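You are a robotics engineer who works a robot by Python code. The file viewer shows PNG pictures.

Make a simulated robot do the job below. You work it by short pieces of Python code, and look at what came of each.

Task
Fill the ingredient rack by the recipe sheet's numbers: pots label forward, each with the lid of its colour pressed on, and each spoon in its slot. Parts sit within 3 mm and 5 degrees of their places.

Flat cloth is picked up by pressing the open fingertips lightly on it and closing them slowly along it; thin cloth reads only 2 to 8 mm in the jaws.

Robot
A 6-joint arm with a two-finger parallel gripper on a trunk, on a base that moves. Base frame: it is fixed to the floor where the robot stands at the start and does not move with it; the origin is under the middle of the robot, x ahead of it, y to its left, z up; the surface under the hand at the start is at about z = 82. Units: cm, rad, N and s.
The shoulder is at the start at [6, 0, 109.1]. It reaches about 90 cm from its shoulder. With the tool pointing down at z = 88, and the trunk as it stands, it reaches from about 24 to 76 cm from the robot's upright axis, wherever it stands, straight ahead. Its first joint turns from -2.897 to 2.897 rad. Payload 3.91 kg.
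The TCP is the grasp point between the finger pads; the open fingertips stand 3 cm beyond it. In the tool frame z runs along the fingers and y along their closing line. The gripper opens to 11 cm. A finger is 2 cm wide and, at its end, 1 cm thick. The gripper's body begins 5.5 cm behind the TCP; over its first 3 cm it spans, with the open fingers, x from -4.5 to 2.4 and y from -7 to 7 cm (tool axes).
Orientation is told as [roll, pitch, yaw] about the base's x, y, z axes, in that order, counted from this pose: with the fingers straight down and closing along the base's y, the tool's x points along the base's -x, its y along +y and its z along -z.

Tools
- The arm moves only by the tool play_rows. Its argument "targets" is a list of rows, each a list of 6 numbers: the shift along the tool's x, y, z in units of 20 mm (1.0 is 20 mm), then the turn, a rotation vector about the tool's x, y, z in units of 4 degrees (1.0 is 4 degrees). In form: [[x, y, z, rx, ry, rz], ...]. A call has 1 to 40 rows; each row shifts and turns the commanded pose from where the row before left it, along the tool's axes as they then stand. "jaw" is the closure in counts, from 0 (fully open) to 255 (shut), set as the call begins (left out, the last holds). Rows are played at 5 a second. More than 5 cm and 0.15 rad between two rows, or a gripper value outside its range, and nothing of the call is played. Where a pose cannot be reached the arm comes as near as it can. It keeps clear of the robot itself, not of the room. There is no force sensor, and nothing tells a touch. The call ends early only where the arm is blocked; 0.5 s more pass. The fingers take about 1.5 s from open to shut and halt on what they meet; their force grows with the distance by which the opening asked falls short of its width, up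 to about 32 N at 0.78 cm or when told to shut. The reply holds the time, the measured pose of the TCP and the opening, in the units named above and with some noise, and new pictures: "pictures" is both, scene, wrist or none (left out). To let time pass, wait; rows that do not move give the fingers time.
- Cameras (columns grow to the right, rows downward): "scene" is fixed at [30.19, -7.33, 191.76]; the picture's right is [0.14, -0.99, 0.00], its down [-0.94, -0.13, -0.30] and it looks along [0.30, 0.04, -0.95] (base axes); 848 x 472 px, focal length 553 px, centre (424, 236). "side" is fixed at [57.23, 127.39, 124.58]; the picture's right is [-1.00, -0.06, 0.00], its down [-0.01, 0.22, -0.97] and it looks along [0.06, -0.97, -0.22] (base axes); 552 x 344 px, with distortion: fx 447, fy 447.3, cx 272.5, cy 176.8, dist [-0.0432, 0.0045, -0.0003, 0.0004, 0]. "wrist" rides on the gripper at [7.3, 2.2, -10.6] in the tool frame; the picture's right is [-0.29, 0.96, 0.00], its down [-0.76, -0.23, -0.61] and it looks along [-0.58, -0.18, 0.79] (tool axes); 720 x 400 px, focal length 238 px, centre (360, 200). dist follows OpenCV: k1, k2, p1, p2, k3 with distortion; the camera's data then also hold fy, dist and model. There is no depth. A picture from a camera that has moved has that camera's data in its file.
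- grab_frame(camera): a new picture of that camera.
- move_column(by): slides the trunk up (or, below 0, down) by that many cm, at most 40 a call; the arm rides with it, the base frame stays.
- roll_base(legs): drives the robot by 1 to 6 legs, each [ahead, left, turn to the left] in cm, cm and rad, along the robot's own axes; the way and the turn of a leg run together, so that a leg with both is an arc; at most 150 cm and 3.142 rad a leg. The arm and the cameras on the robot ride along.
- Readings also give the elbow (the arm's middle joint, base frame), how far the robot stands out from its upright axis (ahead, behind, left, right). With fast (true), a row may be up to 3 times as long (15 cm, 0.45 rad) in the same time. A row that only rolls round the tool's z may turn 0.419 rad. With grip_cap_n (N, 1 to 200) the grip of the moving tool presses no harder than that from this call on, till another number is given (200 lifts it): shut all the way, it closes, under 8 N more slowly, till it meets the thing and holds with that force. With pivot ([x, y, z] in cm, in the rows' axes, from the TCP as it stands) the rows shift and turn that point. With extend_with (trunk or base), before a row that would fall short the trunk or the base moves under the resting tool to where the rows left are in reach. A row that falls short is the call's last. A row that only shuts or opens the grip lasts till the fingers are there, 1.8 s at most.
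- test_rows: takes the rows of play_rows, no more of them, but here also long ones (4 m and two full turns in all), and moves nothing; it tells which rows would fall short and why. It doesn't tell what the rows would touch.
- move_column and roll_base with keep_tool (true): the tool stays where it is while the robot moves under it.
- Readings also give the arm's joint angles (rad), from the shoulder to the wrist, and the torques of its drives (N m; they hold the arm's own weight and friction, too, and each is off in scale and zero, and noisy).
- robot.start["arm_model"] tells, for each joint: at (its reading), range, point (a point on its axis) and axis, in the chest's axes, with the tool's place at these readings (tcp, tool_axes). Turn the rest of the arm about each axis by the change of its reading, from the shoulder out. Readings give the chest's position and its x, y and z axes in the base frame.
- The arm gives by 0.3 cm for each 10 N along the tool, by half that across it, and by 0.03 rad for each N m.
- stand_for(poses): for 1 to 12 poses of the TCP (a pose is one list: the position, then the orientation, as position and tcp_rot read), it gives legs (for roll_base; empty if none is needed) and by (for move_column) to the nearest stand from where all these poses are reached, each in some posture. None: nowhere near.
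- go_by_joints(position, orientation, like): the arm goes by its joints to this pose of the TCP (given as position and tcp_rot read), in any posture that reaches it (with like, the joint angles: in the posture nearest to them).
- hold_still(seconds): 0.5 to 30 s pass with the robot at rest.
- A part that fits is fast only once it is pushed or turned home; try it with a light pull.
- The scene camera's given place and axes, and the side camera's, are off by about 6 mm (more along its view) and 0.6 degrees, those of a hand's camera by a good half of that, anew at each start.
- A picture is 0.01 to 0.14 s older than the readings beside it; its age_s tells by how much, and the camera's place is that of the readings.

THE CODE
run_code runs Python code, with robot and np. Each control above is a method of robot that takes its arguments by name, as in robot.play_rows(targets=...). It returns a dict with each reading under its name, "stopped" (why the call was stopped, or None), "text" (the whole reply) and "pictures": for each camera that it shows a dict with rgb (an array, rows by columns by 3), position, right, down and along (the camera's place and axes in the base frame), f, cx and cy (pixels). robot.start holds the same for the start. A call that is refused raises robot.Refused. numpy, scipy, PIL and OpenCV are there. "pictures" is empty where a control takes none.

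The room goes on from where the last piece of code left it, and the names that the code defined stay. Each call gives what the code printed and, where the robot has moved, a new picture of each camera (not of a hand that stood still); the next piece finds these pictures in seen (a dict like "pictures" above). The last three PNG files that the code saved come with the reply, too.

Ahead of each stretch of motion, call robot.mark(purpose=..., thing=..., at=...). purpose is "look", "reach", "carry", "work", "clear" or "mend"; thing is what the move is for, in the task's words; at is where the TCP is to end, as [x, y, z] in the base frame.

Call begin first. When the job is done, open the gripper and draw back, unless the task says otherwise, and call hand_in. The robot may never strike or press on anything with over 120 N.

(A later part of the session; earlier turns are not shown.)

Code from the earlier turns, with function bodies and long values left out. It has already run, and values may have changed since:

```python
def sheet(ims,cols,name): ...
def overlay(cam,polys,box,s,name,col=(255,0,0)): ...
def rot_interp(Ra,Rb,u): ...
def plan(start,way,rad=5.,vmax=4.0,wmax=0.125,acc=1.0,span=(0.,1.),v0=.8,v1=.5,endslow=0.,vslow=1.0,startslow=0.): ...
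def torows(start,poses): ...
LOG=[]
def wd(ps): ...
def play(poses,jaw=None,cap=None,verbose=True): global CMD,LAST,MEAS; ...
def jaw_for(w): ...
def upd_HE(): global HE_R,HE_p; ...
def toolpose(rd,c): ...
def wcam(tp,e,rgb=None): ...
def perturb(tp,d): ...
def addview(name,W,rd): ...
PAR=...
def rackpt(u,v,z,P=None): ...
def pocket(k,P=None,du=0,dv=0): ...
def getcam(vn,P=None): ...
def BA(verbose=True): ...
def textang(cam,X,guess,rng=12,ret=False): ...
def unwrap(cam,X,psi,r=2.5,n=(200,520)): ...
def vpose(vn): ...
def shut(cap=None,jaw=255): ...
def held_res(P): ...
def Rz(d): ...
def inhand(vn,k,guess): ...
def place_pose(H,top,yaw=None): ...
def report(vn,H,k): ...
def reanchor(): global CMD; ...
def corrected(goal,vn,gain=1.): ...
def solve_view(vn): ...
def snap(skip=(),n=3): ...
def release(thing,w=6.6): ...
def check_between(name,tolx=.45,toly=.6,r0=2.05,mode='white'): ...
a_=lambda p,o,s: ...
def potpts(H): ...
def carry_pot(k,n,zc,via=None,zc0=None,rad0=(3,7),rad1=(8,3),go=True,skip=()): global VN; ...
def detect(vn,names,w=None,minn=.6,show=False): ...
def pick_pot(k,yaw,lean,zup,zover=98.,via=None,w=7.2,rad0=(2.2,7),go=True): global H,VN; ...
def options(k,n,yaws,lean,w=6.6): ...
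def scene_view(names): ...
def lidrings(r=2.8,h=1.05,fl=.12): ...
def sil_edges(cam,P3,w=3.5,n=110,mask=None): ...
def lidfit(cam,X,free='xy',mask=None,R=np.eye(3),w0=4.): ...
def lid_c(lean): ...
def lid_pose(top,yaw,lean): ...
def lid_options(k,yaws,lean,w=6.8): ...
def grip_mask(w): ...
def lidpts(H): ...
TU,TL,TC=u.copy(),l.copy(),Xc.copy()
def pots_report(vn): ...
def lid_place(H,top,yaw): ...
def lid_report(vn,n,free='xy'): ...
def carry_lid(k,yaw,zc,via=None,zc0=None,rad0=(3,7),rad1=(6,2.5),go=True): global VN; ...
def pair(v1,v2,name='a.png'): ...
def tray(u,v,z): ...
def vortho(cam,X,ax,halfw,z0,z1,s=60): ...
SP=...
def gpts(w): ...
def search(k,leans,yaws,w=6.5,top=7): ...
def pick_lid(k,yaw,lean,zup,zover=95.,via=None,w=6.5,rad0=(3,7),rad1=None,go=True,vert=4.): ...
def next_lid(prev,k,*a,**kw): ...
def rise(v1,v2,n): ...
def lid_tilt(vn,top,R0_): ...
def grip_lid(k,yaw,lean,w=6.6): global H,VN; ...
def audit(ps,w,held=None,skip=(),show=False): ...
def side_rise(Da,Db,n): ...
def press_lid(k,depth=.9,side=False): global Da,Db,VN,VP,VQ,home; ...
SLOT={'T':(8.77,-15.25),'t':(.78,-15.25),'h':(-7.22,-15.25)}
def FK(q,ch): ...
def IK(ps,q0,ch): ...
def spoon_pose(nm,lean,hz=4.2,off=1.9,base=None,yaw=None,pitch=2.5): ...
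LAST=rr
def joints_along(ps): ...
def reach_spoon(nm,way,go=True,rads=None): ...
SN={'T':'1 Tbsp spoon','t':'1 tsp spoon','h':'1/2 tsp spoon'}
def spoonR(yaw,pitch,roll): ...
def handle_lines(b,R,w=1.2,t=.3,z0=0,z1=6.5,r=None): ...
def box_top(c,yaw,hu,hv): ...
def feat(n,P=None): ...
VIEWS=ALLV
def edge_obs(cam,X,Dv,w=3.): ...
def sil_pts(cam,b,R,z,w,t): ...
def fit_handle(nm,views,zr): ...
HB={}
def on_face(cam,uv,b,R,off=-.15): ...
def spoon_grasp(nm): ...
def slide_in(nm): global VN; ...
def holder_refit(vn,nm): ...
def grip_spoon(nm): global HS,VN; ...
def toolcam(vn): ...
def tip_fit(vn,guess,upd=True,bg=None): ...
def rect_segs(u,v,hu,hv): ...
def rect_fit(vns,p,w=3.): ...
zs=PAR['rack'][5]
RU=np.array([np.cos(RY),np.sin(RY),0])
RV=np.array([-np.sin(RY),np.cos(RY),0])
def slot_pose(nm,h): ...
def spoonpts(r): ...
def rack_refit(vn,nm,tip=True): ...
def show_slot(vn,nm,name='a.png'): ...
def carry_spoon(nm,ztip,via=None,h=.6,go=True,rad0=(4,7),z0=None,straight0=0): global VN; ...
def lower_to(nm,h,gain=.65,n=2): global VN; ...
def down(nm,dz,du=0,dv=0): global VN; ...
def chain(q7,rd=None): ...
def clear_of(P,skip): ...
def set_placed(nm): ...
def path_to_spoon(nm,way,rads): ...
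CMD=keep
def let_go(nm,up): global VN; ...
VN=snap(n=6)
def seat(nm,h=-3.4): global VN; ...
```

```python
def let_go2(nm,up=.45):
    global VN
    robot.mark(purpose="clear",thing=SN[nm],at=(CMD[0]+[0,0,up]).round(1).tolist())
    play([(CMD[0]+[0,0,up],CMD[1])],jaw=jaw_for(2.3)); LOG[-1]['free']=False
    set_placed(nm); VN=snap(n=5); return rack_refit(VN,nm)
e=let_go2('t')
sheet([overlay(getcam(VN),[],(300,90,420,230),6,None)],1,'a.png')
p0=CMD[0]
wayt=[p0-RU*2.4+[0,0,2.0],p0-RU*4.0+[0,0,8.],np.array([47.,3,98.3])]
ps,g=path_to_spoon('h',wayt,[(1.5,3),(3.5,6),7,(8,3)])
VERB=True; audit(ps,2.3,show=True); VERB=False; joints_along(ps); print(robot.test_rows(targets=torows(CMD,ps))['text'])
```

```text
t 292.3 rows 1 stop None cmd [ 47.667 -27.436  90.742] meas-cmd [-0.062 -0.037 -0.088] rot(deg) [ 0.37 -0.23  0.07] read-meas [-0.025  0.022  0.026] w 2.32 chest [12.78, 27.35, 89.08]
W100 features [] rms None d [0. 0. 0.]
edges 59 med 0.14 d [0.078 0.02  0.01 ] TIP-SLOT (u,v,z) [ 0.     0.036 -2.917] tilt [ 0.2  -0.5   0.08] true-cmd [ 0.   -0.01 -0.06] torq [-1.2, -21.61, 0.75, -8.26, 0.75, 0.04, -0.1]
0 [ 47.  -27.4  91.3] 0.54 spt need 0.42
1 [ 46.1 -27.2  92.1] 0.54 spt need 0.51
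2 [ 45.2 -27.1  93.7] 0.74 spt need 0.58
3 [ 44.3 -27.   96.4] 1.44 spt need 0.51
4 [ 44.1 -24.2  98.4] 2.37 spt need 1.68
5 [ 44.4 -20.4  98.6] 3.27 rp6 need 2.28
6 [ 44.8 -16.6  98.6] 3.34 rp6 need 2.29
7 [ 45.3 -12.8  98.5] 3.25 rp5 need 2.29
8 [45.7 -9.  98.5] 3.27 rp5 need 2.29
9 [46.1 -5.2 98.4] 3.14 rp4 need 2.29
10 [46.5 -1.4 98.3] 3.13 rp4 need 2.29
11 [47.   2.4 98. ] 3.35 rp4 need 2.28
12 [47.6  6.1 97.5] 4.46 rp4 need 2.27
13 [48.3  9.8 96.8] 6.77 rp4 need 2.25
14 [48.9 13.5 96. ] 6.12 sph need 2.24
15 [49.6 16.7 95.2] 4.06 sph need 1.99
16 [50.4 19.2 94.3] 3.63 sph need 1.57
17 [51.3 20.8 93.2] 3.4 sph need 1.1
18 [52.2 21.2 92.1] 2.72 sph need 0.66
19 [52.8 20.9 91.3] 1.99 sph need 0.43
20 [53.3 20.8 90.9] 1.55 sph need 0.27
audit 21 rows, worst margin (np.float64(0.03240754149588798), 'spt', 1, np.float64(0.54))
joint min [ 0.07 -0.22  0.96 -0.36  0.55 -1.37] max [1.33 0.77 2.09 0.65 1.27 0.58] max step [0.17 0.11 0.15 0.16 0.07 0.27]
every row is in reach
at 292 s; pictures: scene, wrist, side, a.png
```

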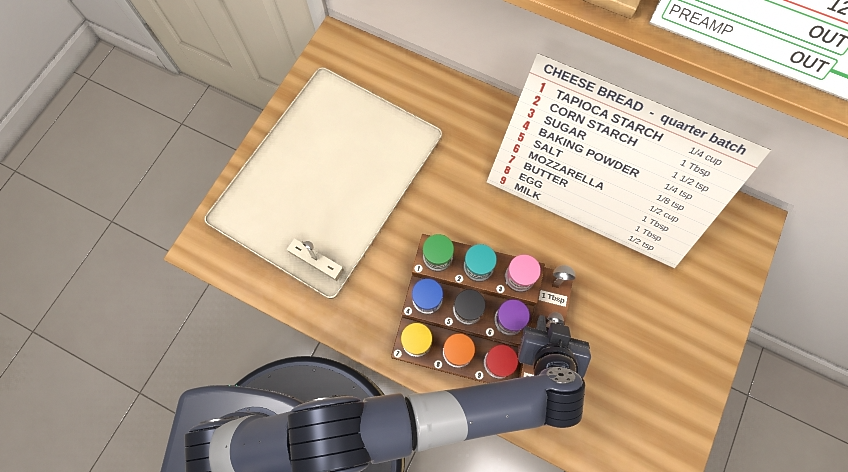

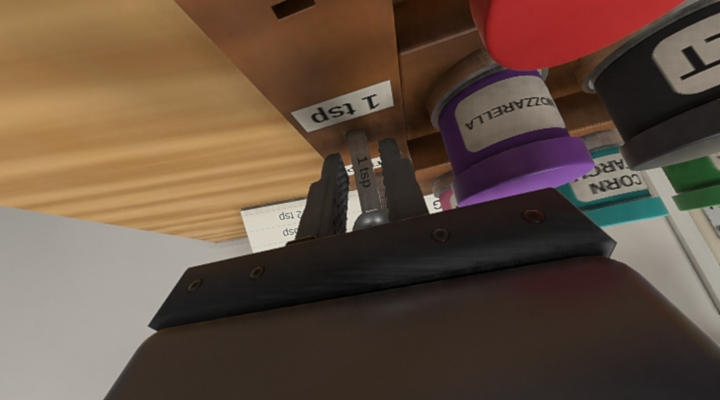

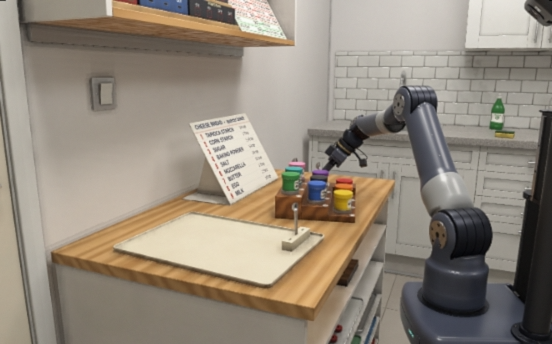

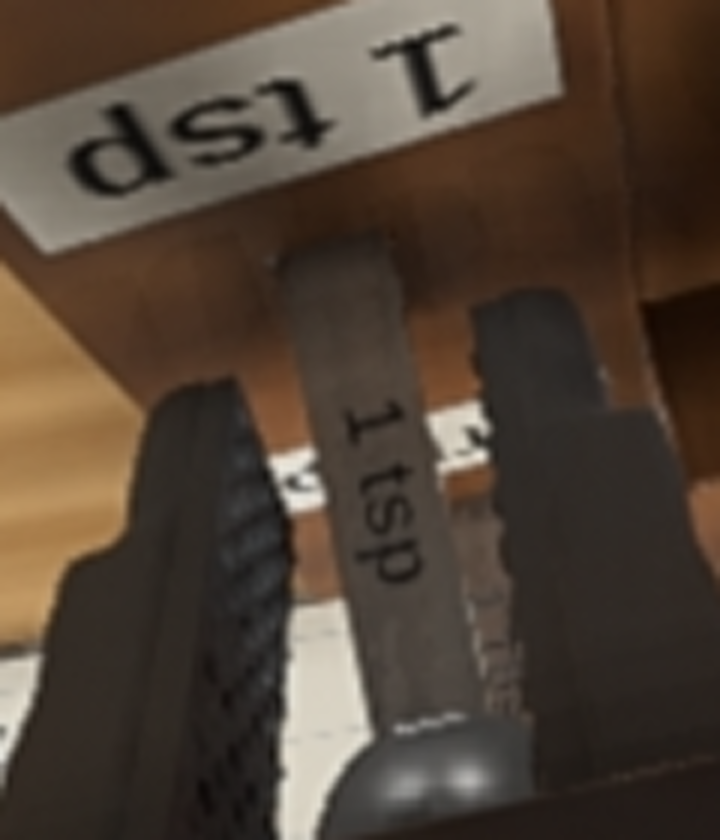

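```python
robot.mark(purpose="reach",thing=SN['h'],at=g[0].round(1).tolist())
play(ps); VN=snap(n=6); e=holder_refit(VN,'h')
pl=[l for q in SP for l in handle_lines(HB[q][0],HB[q][1],z1=6)]
sheet([overlay(getcam(VN),[],(280,60,480,220),4,None),overlay(getcam(VN),pl,(280,60,480,220),4,None)],2,'a.png')
```

```text
t 297.5 rows 21 stop None cmd [53.259 20.767 90.867] meas-cmd [-0.065 -0.112 -0.012] rot(deg) [ 0.02  0.11 -0.1 ] read-meas [0.086 0.095 0.025] w 2.32 chest [12.88, 27.37, 89.05]
W101 features ['sm4', 'sm5'] rms 0.07 d [-0.021 -0.013  0.03 ]
edges 76 med 0.13 d [ 0.004 -0.025  0.038] hand - grasp (u,v,z) [-2.761 -0.063  0.941] rot [ 0.05  0.05 -0.08]
at 298 s; pictures: scene, wrist, side, a.png
```

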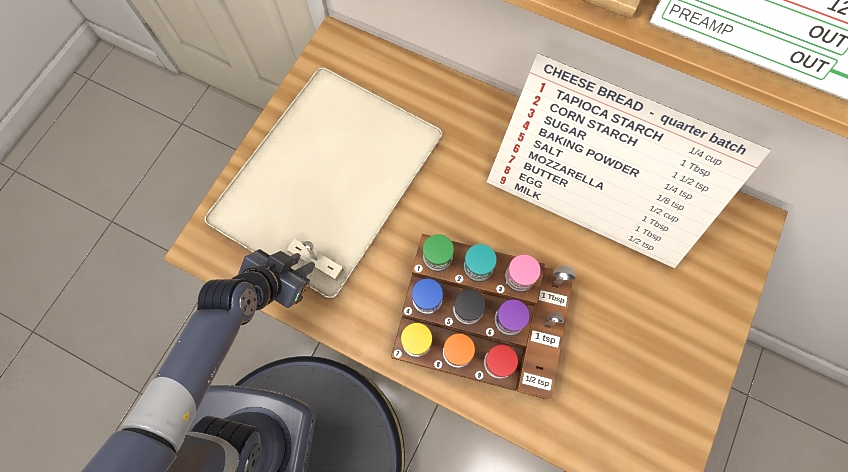

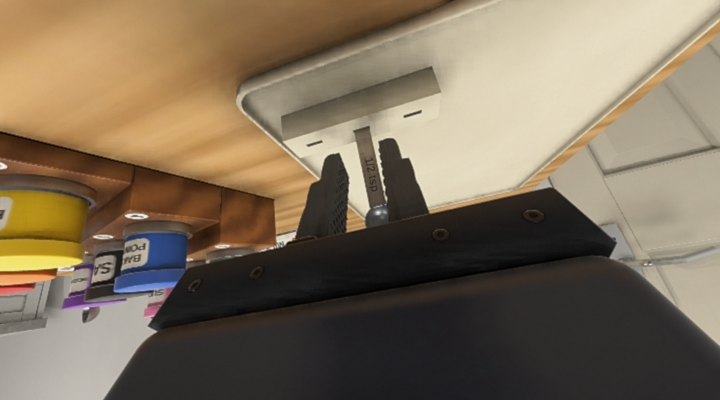

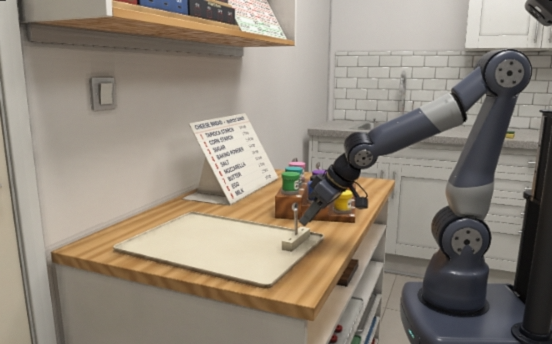

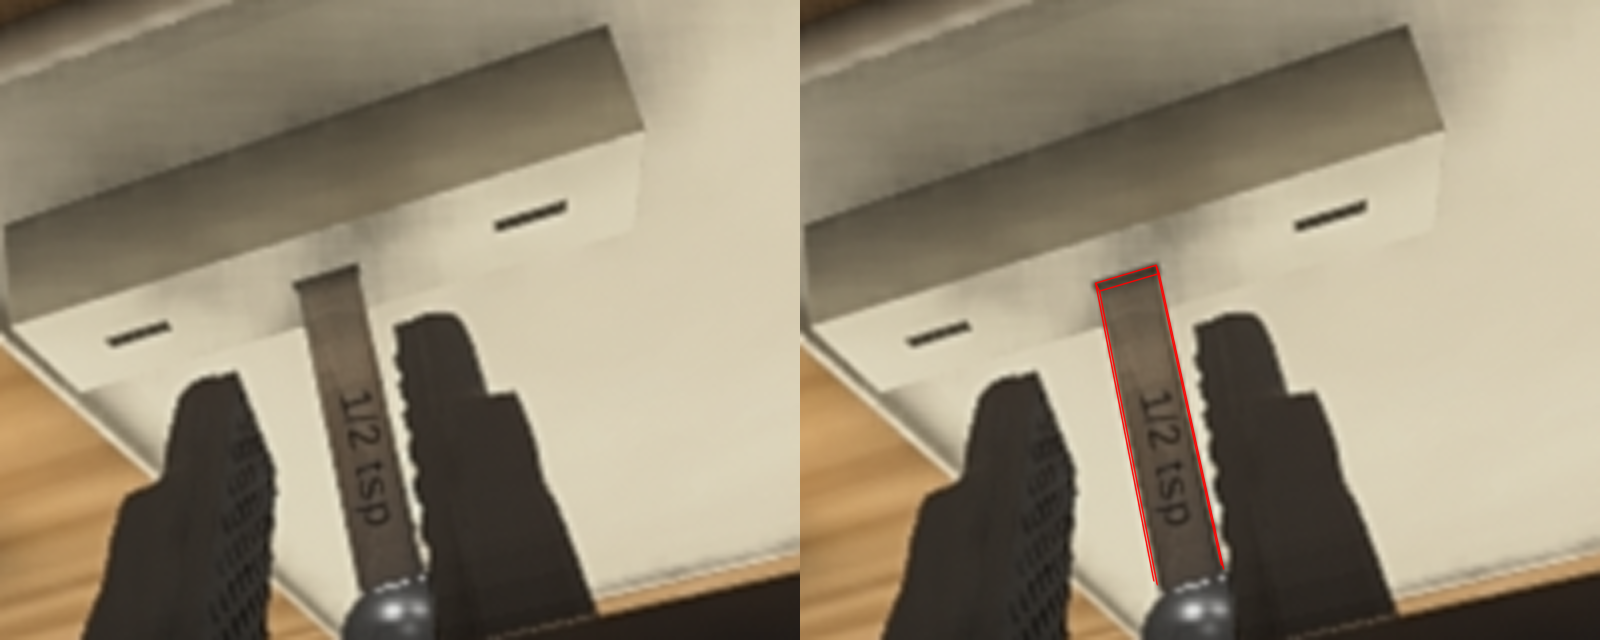

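```python
slide_in('h'); e=holder_refit(VN,'h'); assert np.abs([e@TU,e@TL,e[2]]).max()<.14
grip_spoon('h'); HS['tip']=HS['base']-HS['R'][:,2]*1.85; print(HS['tip'],LAST['joint torques'])
VERB=True; carry_spoon('h',95.4,go=False,straight0=2.2,rad0=(7,8),via=[(44.5,-2,95.4)]); VERB=False
```

```text
t 298.9 rows 5 stop None cmd [55.81  19.693 89.94 ] meas-cmd [-0.047 -0.034  0.107] rot(deg) [ 0.09 -0.01 -0.09] read-meas [ 0.007  0.062 -0.006] w 2.32 chest [12.89, 27.37, 89.05]
W102 features ['sm4', 'sm5'] rms 0.08 d [ 0.008  0.014 -0.054]
edges 84 med 0.14 d [ 0.036 -0.071 -0.093] hand - grasp (u,v,z) [ 0.01  -0.014 -0.015] rot [ 0.07 -0.03 -0.04]
t 299.6 rows 1 stop None cmd [55.81  19.693 89.94 ] meas-cmd [ 0.063 -0.015  0.007] rot(deg) [-0.02  0.01 -0.16] read-meas [-0.033 -0.048 -0.127] w 1.11 chest [12.89, 27.37, 89.05]
W103 features ['sm4', 'sm5'] rms 0.1 d [-0.009 -0.008  0.025]
edges 63 med 0.17 d [-0.003 -0.001  0.022] hand - grasp (u,v,z) [ 0.044  0.038 -0.059] rot [-0.05 -0.02 -0.09]
handle base in tool [ 2.064 -0.019  4.831] axis [-0.606 -0.005 -0.795]
[3.186 0.    6.302] [-1.55, -6.86, 0.75, -7.45, -0.03, -0.43, -0.11]
0 [55.8 19.7 90.8] 4.58 rimF need 0.02
1 [55.9 19.7 91.7] 4.66 rimF need 0.02
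2 [55.9 19.6 92.7] 4.9 rimF need 0.02
3 [56.  19.6 94.5] 5.45 rimF need 0.04
4 [56.  19.4 97.3] 6.8 rimF need 0.13
5 [ 55.3  17.8 100.5] 9 None need 1.05
6 [ 53.6  14.6 102.1] 9 None need 2.13
7 [ 51.7  11.2 102.3] 9 None need 2.37
8 [ 49.8   7.7 102.3] 8.85 rp4 need 2.37
9 [ 47.9   4.2 102.3] 5.91 rp4 need 2.37
10 [ 46.2   0.7 102.3] 4.0 rp4 need 2.37
11 [ 44.7  -3.  102.3] 3.59 rp4 need 2.37
12 [ 43.6  -6.8 102.3] 3.69 rp4 need 2.37
13 [ 42.8 -10.7 102.3] 4.35 rp5 need 2.37
14 [ 42.1 -14.5 102.3] 4.32 rp5 need 2.37
15 [ 41.3 -18.4 102.3] 4.67 rp6 need 2.37
16 [ 40.6 -22.3 102.3] 4.68 rp6 need 2.34
17 [ 40.  -25.3 101.2] 4.9 rp9 need 1.87
18 [ 39.8 -26.5  98.9] 4.37 rp9 need 1.12
19 [ 39.8 -26.5  96.9] 3.45 rack need 0.67
20 [ 39.8 -26.5  95.7] 2.17 rack need 0.4
21 [ 39.8 -26.5  94.8] 1.28 rack need 0.24
22 [ 39.8 -26.5  94.1] 0.6 rack need 0.15
audit 23 rows, worst margin (np.float64(0.45442231062698124), 'rack', 22, np.float64(0.6))
joint min [ 0.12 -0.15  0.97 -0.33  0.53 -1.45] max [1.41 0.68 2.02 0.66 1.39 0.53] max step [0.17 0.11 0.15 0.14 0.09 0.24]
every row is in reach
at 300 s; pictures: scene, wrist, side
```

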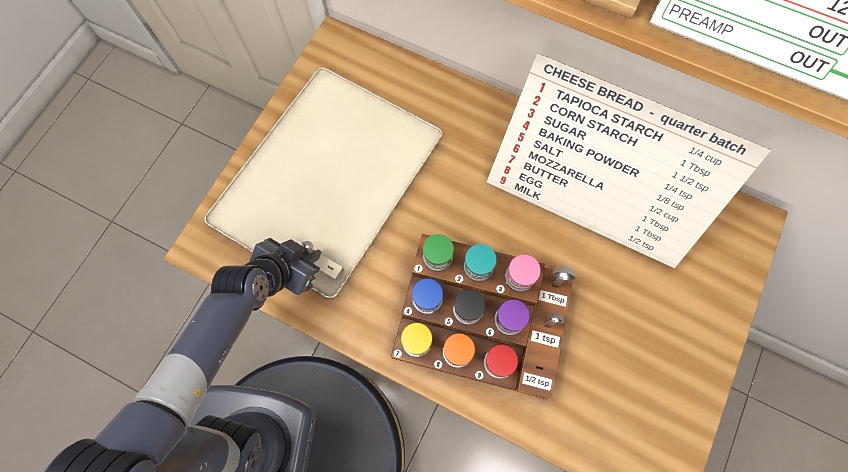

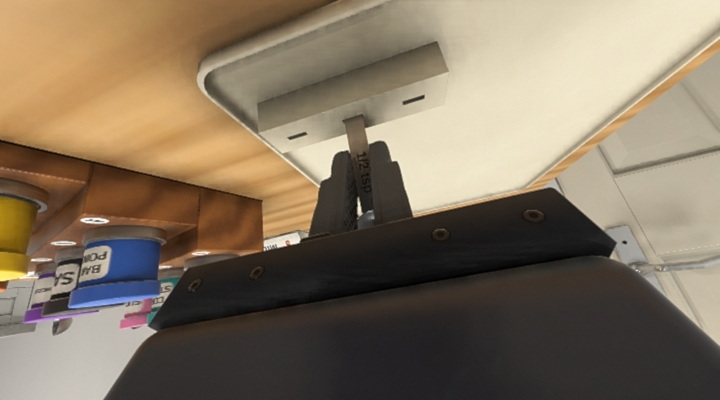

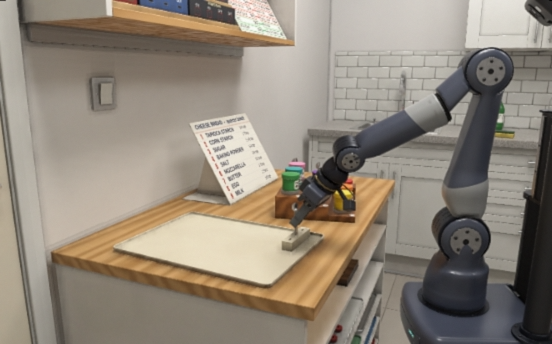

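```python
e=carry_spoon('h',95.8,straight0=2.2,rad0=(7,8)); p=tip_fit(VN,1.85,upd=False); show_slot(VN,'h')
```

```text
audit 23 rows, worst margin (np.float64(0.45817005073700534), 'rack', 22, np.float64(0.6))
joint min [ 0.12 -0.12  0.96 -0.33  0.53 -1.45] max [1.41 0.68 2.02 0.66 1.39 0.53] max step [0.16 0.1  0.14 0.14 0.09 0.23]
t 305.2 rows 23 stop None cmd [ 39.803 -26.497  94.093] meas-cmd [ 0.097 -0.14  -0.142] rot(deg) [ 0.27 -0.   -0.15] read-meas [-0.12   0.096  0.129] w 1.1 chest [12.89, 27.24, 89.1]
W104 features [] rms None d [0. 0. 0.]
edges 81 med 0.15 d [-0.006 -0.005  0.016] TIP-SLOT (u,v,z) [ 0.043 -0.067  0.538] tilt [ 0.23 -0.   -0.14] true-cmd [ 0.03 -0.1  -0.06] torq [-1.29, -20.38, 0.75, -7.9, 0.81, -0.06, -0.1]
tip length below base, sideways, roll [ 1.782  0.01  -0.001] n [12, 16, 16] med 0.15
at 305 s; pictures: scene, wrist, side, a.png
```

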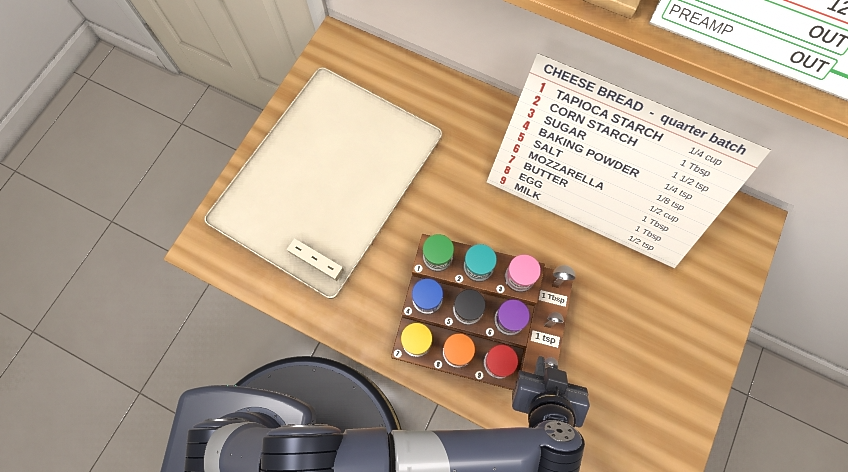

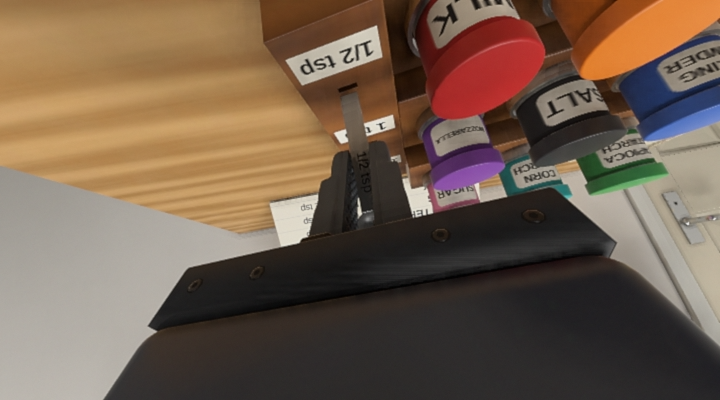

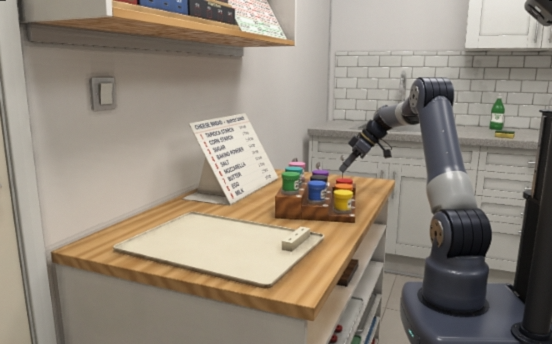

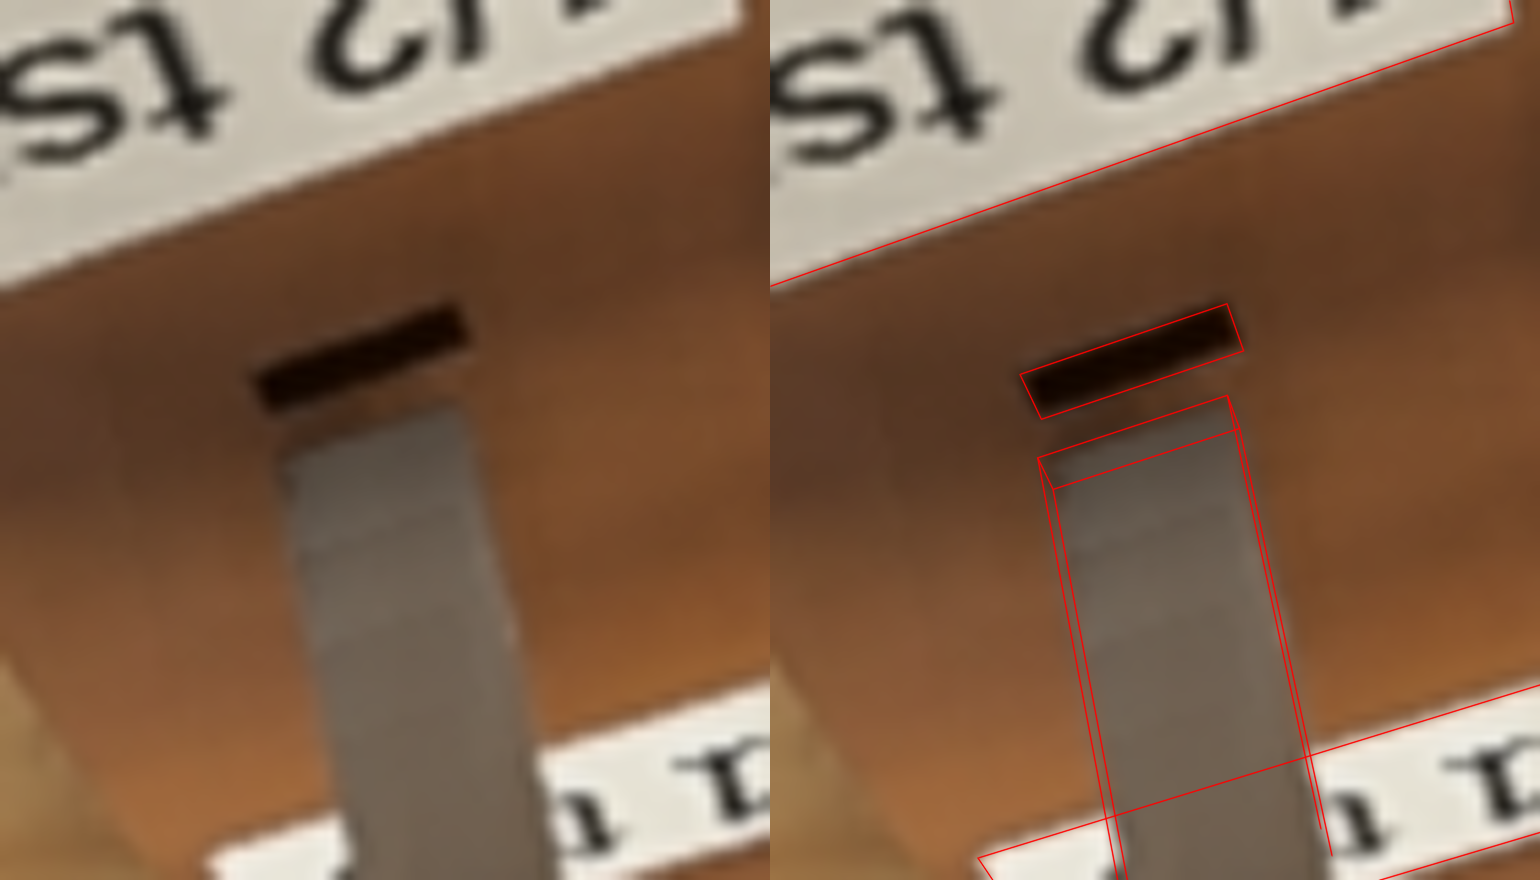

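```python
HS['tip']=HS['base']-HS['R'][:,2]*1.81+HS['R'][:,0]*.025+HS['R'][:,1]*.01
e=lower_to('h',-.35,.7,n=3); show_slot(VN,'h')
```

```text
t 306.2 rows 3 stop None cmd [ 39.755 -26.436  93.146] meas-cmd [ 0.106 -0.07  -0.099] rot(deg) [ 0.2  -0.08  0.18] read-meas [-0.071  0.106  0.053] w 1.1 chest [12.88, 27.23, 89.1]
W105 features [] rms None d [0. 0. 0.]
edges 60 med 0.15 d [-0.002 -0.003 -0.021] TIP-SLOT (u,v,z) [ 0.042  0.061 -0.4  ] tilt [ 0.04 -0.01  0.15] true-cmd [ 0.07 -0.02 -0.09] torq [-2.14, -19.45, 0.8, -7.84, 0.95, 0.43, -0.07]
at 306 s; pictures: scene, wrist, side, a.png
```

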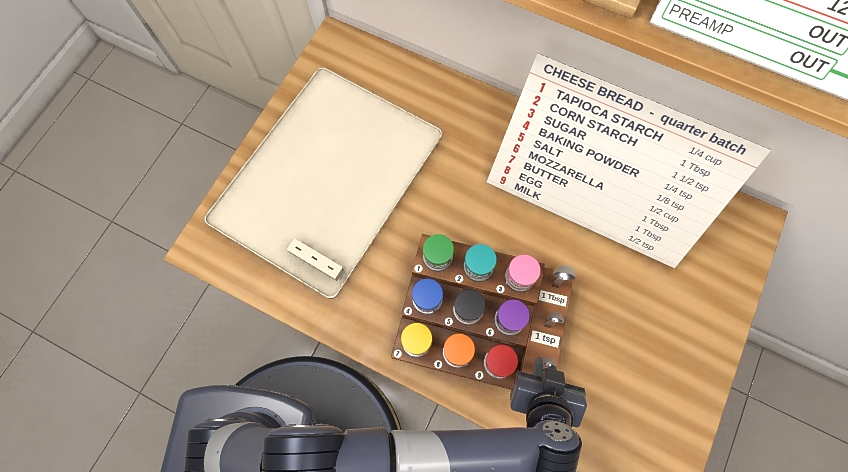

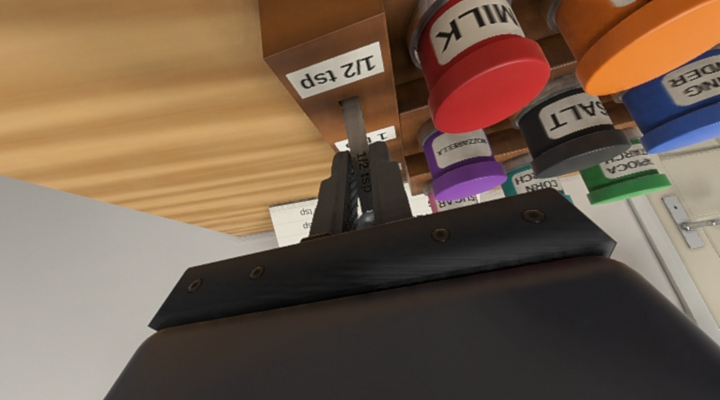

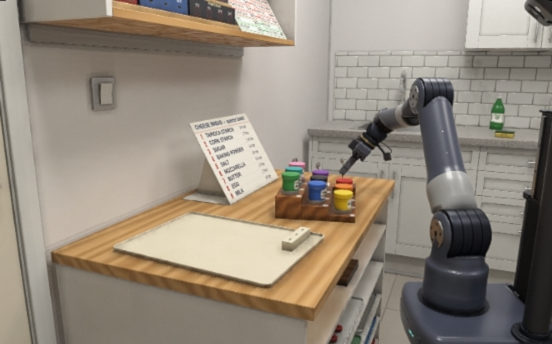

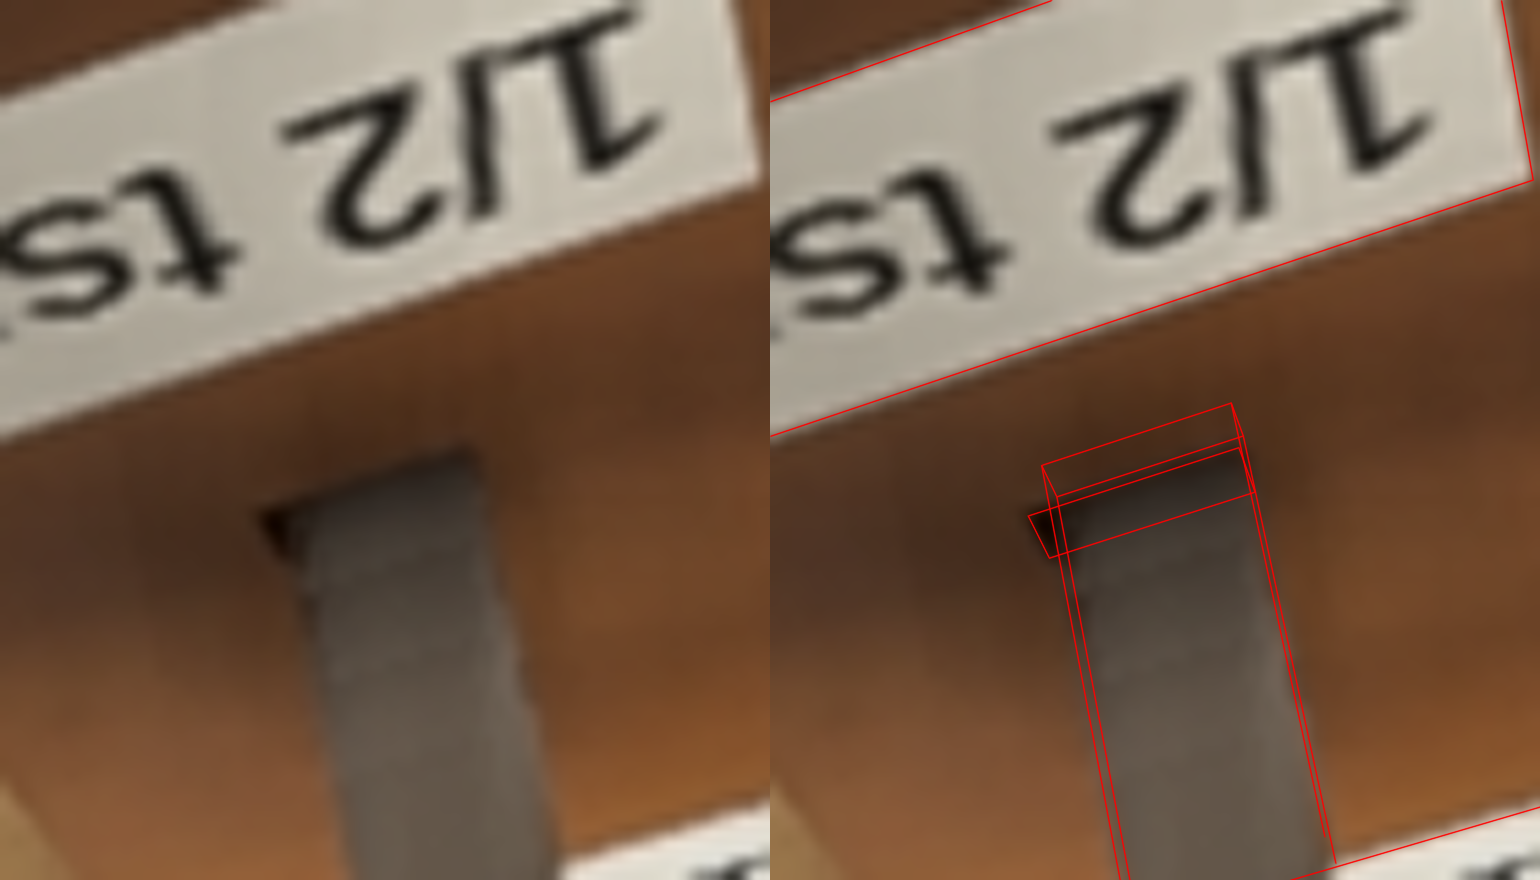

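```python
e=seat('h')
```

```text
audit 1 rows, worst margin (np.float64(0.6846575635932446), 'rack', 0, np.float64(0.72))
t 307.4 rows 5 stop None cmd [ 39.722 -26.488  90.128] meas-cmd [ 0.088 -0.08   0.41 ] rot(deg) [ 0.14 -0.45  0.52] read-meas [ 0.001 -0.052  0.052] w 1.1 chest [12.81, 27.29, 89.17]
W106 features [] rms None d [0. 0. 0.]
edges 34 med 0.11 d [0.042 0.042 0.01 ] TIP-SLOT (u,v,z) [ 0.134 -0.021 -2.869] tilt [ 0.07 -0.45  0.43] true-cmd [ 0.13 -0.06  0.45] torq [-0.02, -12.36, 0.77, -4.38, -0.82, -0.49, -0.22]
at 307 s; pictures: scene, wrist, side
```

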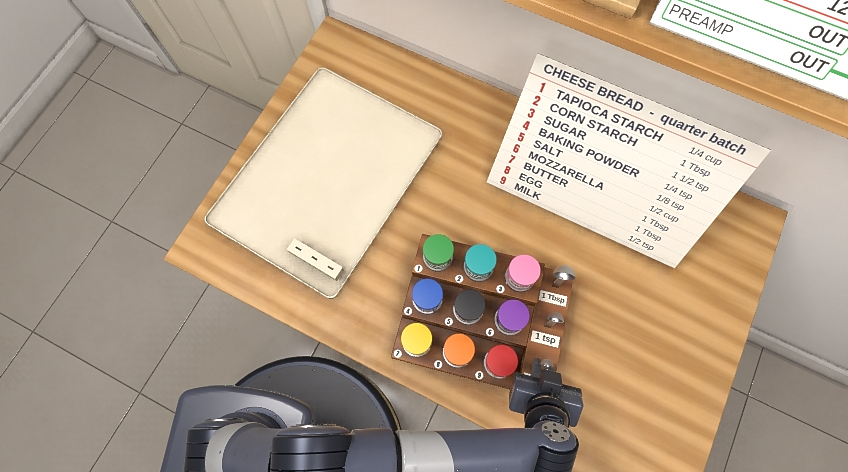

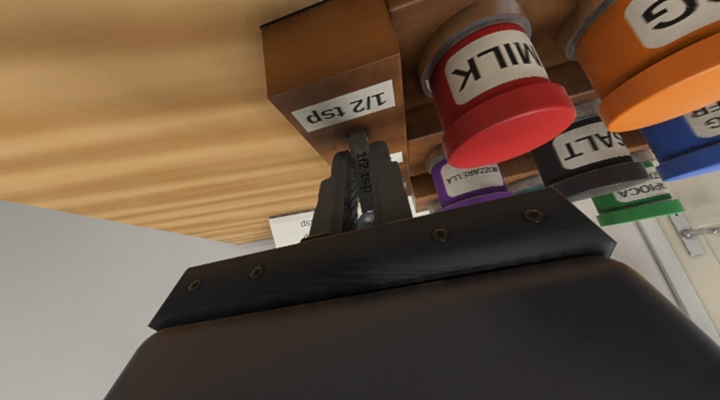

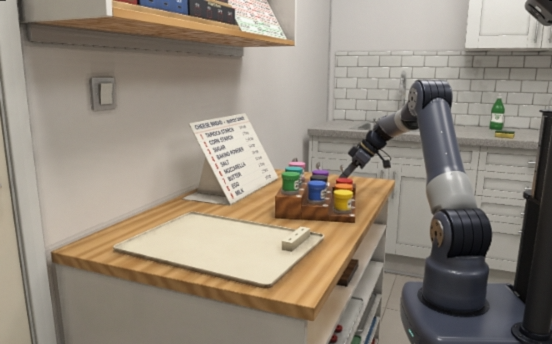

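```python
e=let_go2('h',.5)
p0=CMD[0]
def endpose(u,v,z,dyaw=0): return rackpt(u,v,z),Rz(dyaw)@CMD[1]
def vis(tp):
    c=wcam(tp,PAR['EW']); gm=grip_mask(11.)
    out={}
    for n in range(1,10):
        pk=pocket(n); X=np.array([pk+[0,0,3.5]-RU*2.5+RV*s for s in (-1.5,0,1.5)]); uv=c.proj(X); out[n]=int((gm(uv)&(uv[:,0]>2)&(uv[:,0]<717)&(uv[:,1]>2)&(uv[:,1]<397)).sum())
    for k in SLOT:
        X=np.array([rackpt(*SLOT[k],zs+h) for h in (0,3,5,8)]); uv=c.proj(X); out[k]=int((gm(uv)&(uv[:,0]>2)&(uv[:,0]<717)&(uv[:,1]>2)&(uv[:,1]<397)).sum())
    return out
for u,v,z in [(-17,-15,102),(-17,-11,102),(-17,-8,103),(-19,-10,104),(-20,-6,104),(-20,-12,106),(-16,-10,106),(-18,-15,106)]:
    try: print((u,v,z),endpose(u,v,z)[0].round(1),vis(endpose(u,v,z)))
    except Exception as ex: print(ex); break
```

```text
t 308.5 rows 1 stop None cmd [ 39.722 -26.488  90.628] meas-cmd [ 0.134 -0.076 -0.043] rot(deg) [ 0.04 -0.07 -0.05] read-meas [-0.046 -0.066  0.015] w 2.3 chest [12.81, 27.39, 89.22]
W107 features [] rms None d [0. 0. 0.]
edges 54 med 0.19 d [ 0.011  0.037 -0.011] TIP-SLOT (u,v,z) [ 0.082 -0.041 -2.869] tilt [ 0.   -0.08  0.27] true-cmd [ 0.12 -0.07 -0.05] torq [-1.09, -20.62, 0.7, -7.74, 0.9, 0.02, -0.18]
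(-17, -15, 102) [ 31.4 -25.2 102. ] {1: 3, 2: 0, 3: 3, 4: 3, 5: 3, 6: 3, 7: 0, 8: 2, 9: 3, 'T': 4, 't': 4, 'h': 4}
(-17, -11, 102) [ 31.9 -21.2 102. ] {1: 0, 2: 1, 3: 3, 4: 3, 5: 3, 6: 3, 7: 0, 8: 3, 9: 3, 'T': 4, 't': 4, 'h': 4}
(-17, -8, 103) [ 32.2 -18.3 103. ] {1: 0, 2: 3, 3: 3, 4: 3, 5: 3, 6: 3, 7: 0, 8: 3, 9: 3, 'T': 4, 't': 4, 'h': 4}
(-19, -10, 104) [ 30. -20. 104.] {1: 0, 2: 2, 3: 3, 4: 3, 5: 3, 6: 3, 7: 1, 8: 3, 9: 3, 'T': 4, 't': 4, 'h': 4}
(-20, -6, 104) [ 29.5 -15.9 104. ] {1: 0, 2: 3, 3: 3, 4: 3, 5: 3, 6: 3, 7: 3, 8: 3, 9: 3, 'T': 4, 't': 4, 'h': 4}
(-20, -12, 106) [ 28.8 -21.9 106. ] {1: 1, 2: 1, 3: 3, 4: 3, 5: 3, 6: 3, 7: 0, 8: 3, 9: 3, 'T': 4, 't': 4, 'h': 4}
(-16, -10, 106) [ 33.  -20.4 106. ] {1: 3, 2: 2, 3: 3, 4: 3, 5: 3, 6: 3, 7: 0, 8: 0, 9: 3, 'T': 4, 't': 4, 'h': 4}
(-18, -15, 106) [ 30.4 -25.1 106. ] {1: 3, 2: 1, 3: 3, 4: 3, 5: 3, 6: 3, 7: 0, 8: 0, 9: 3, 'T': 4, 't': 4, 'h': 4}
at 309 s; pictures: scene, wrist, side
```

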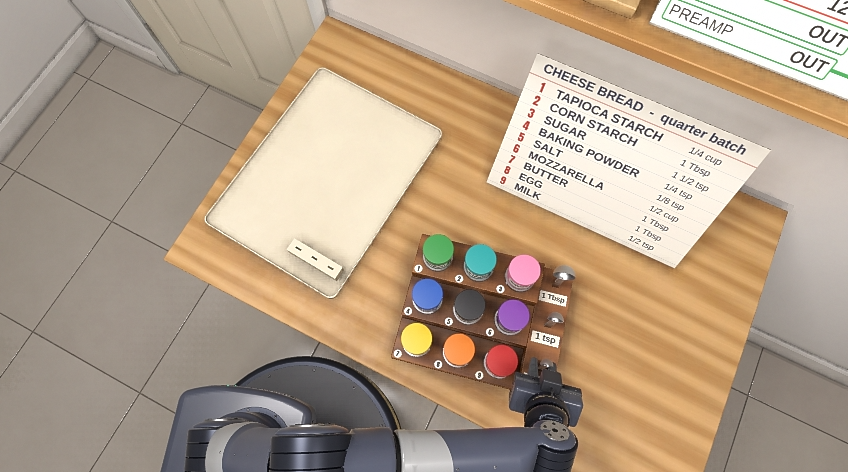

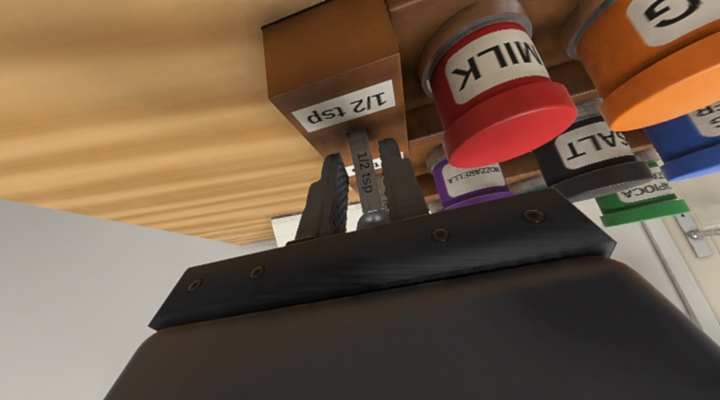

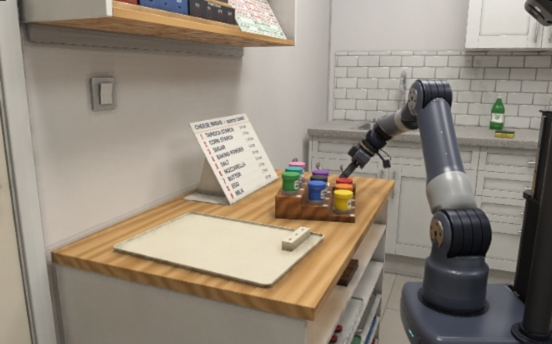

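```python
for u,v,z in [(-19,-4,102),(-19,-2,102),(-19,0,102),(-19,2,102),(-20,-3,103),(-20,0,103),(-18,-2,101)]:
    print((u,v,z),endpose(u,v,z)[0].round(1),vis(endpose(u,v,z)))
mid=(p0-RU*5.5+[0,0,5.5],CMD[1])
ps1=plan(CMD,[p0-RU*2.4+[0,0,1.9],mid],rad=[1.5],v1=2.,startslow=1.2,vslow=1.1)
VERB=True; audit(ps1,2.3,show=True)
keep=CMD; CMD=mid; ps2=plan(mid,[endpose(-19,-2,102)],v0=2.); audit(ps2,11.,show=True); CMD=keep; VERB=False
joints_along(ps1+ps2); print(robot.test_rows(targets=torows(CMD,ps1+ps2))['text'])
```

```text
(-19, -4, 102) [ 30.7 -14.  102. ] {1: 1, 2: 3, 3: 3, 4: 3, 5: 3, 6: 3, 7: 3, 8: 3, 9: 3, 'T': 4, 't': 4, 'h': 3}
(-19, -2, 102) [ 31.  -12.1 102. ] {1: 2, 2: 3, 3: 3, 4: 3, 5: 3, 6: 3, 7: 3, 8: 3, 9: 3, 'T': 4, 't': 4, 'h': 3}
(-19, 0, 102) [ 31.2 -10.1 102. ] {1: 3, 2: 3, 3: 3, 4: 3, 5: 3, 6: 3, 7: 3, 8: 3, 9: 3, 'T': 4, 't': 2, 'h': 4}
(-19, 2, 102) [ 31.5  -8.1 102. ] {1: 3, 2: 3, 3: 3, 4: 3, 5: 3, 6: 3, 7: 3, 8: 3, 9: 3, 'T': 4, 't': 1, 'h': 4}
(-20, -3, 103) [ 29.9 -12.9 103. ] {1: 2, 2: 3, 3: 3, 4: 3, 5: 3, 6: 3, 7: 3, 8: 3, 9: 3, 'T': 4, 't': 4, 'h': 3}
(-20, 0, 103) [ 30.2 -10.  103. ] {1: 3, 2: 3, 3: 3, 4: 3, 5: 3, 6: 3, 7: 3, 8: 3, 9: 3, 'T': 4, 't': 3, 'h': 4}
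(-18, -2, 101) [ 32.  -12.2 101. ] {1: 2, 2: 3, 3: 3, 4: 1, 5: 3, 6: 3, 7: 3, 8: 3, 9: 3, 'T': 4, 't': 4, 'h': 3}
0 [ 39.  -26.4  91.2] 0.54 sph need 0.41
1 [ 38.1 -26.3  91.9] 0.54 sph need 0.56
2 [ 36.7 -26.1  93.3] 0.87 sph need 0.86
3 [ 35.3 -26.   94.9] 2.14 sph need 0.85
4 [ 34.3 -25.8  96.1] 3.45 sph need 0.62
audit 5 rows, worst margin (np.float64(-0.015938046394569638), 'sph', 1, np.float64(0.54))
0 [ 33.9 -24.4  96.7] 4.23 rp9 need 0.9
1 [ 33.4 -22.2  97.7] 5.02 rp9 need 1.32
2 [ 32.8 -19.5  98.8] 6.32 sph need 1.69
3 [ 32.2 -17.   99.9] 7.63 sph need 1.51
4 [ 31.7 -15.1 100.7] 9 None need 1.21
5 [ 31.3 -13.6 101.4] 9 None need 0.92
6 [ 31.1 -12.6 101.8] 9 None need 0.62
7 [ 31.  -12.1 102. ] 9 None need 0.37
audit 8 rows, worst margin (np.float64(3.3289907950367064), 'rp9', 0, np.float64(4.23))
joint min [ 1.42  0.22  1.09  0.66  1.2  -1.55] max [ 1.58  0.7   1.47  0.68  1.4  -1.52] max step [0.03 0.08 0.08 0.01 0.05 0.01]
every row is in reach
at 309 s; pictures: scene, wrist, side
```

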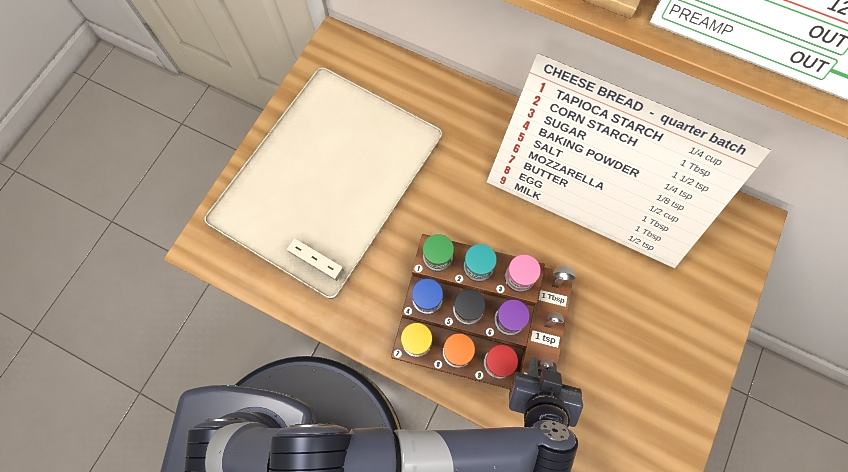

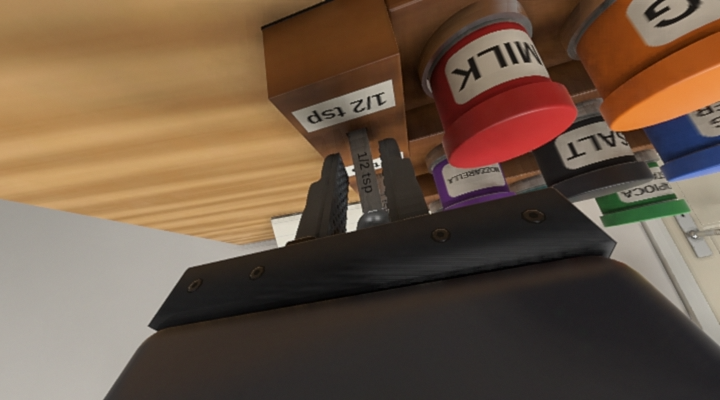

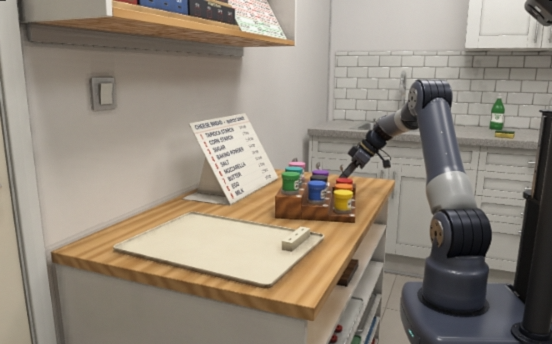

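```python
end=endpose(-19.5,-2,102.5)
robot.mark(purpose="clear",thing=SN['h'],at=end[0].round(1).tolist())
play(ps1); play(plan(CMD,[end],v0=2.),jaw=0)
VN=snap(n=10); rack_refit(VN,'h',tip=False)
W=VIEWS[VN]; img=getcam(VN)
sheet([overlay(getcam(VN),[],(150,0,600,250),3.4,None)],1,'a.png')
from PIL import Image
Image.open('a.png').rotate(180).save('a.png')
```

```text
t 310.0 rows 5 stop None cmd [ 34.262 -25.825  96.128] meas-cmd [ 0.028 -0.152 -0.078] rot(deg) [ 0.14 -0.17 -0.1 ] read-meas [-0.029  0.048 -0.049] w 2.3 chest [12.8, 27.39, 89.22]
t 312.6 rows 8 stop None cmd [ 30.484 -12.004 102.5  ] meas-cmd [ 0.152 -0.227 -0.149] rot(deg) [-0.11 -0.3   0.01] read-meas [-0.135  0.081 -0.001] w 11.01 chest [12.8, 27.43, 89.22]
W108 features ['sm3', 'sm6', 'sm8', 'sm9'] rms 0.07 d [-0.019  0.036 -0.013]
edges 166 med 0.25 d [-0.015  0.033 -0.009] TIP-SLOT (u,v,z) [-10.846  13.107   8.896] tilt [-0.21 -0.32  0.04] true-cmd [ 0.07 -0.15 -0.16] torq [-1.31, -11.24, 0.84, -8.34, 0.88, 0.07, -0.1]
at 313 s; pictures: scene, wrist, side, a.png
```

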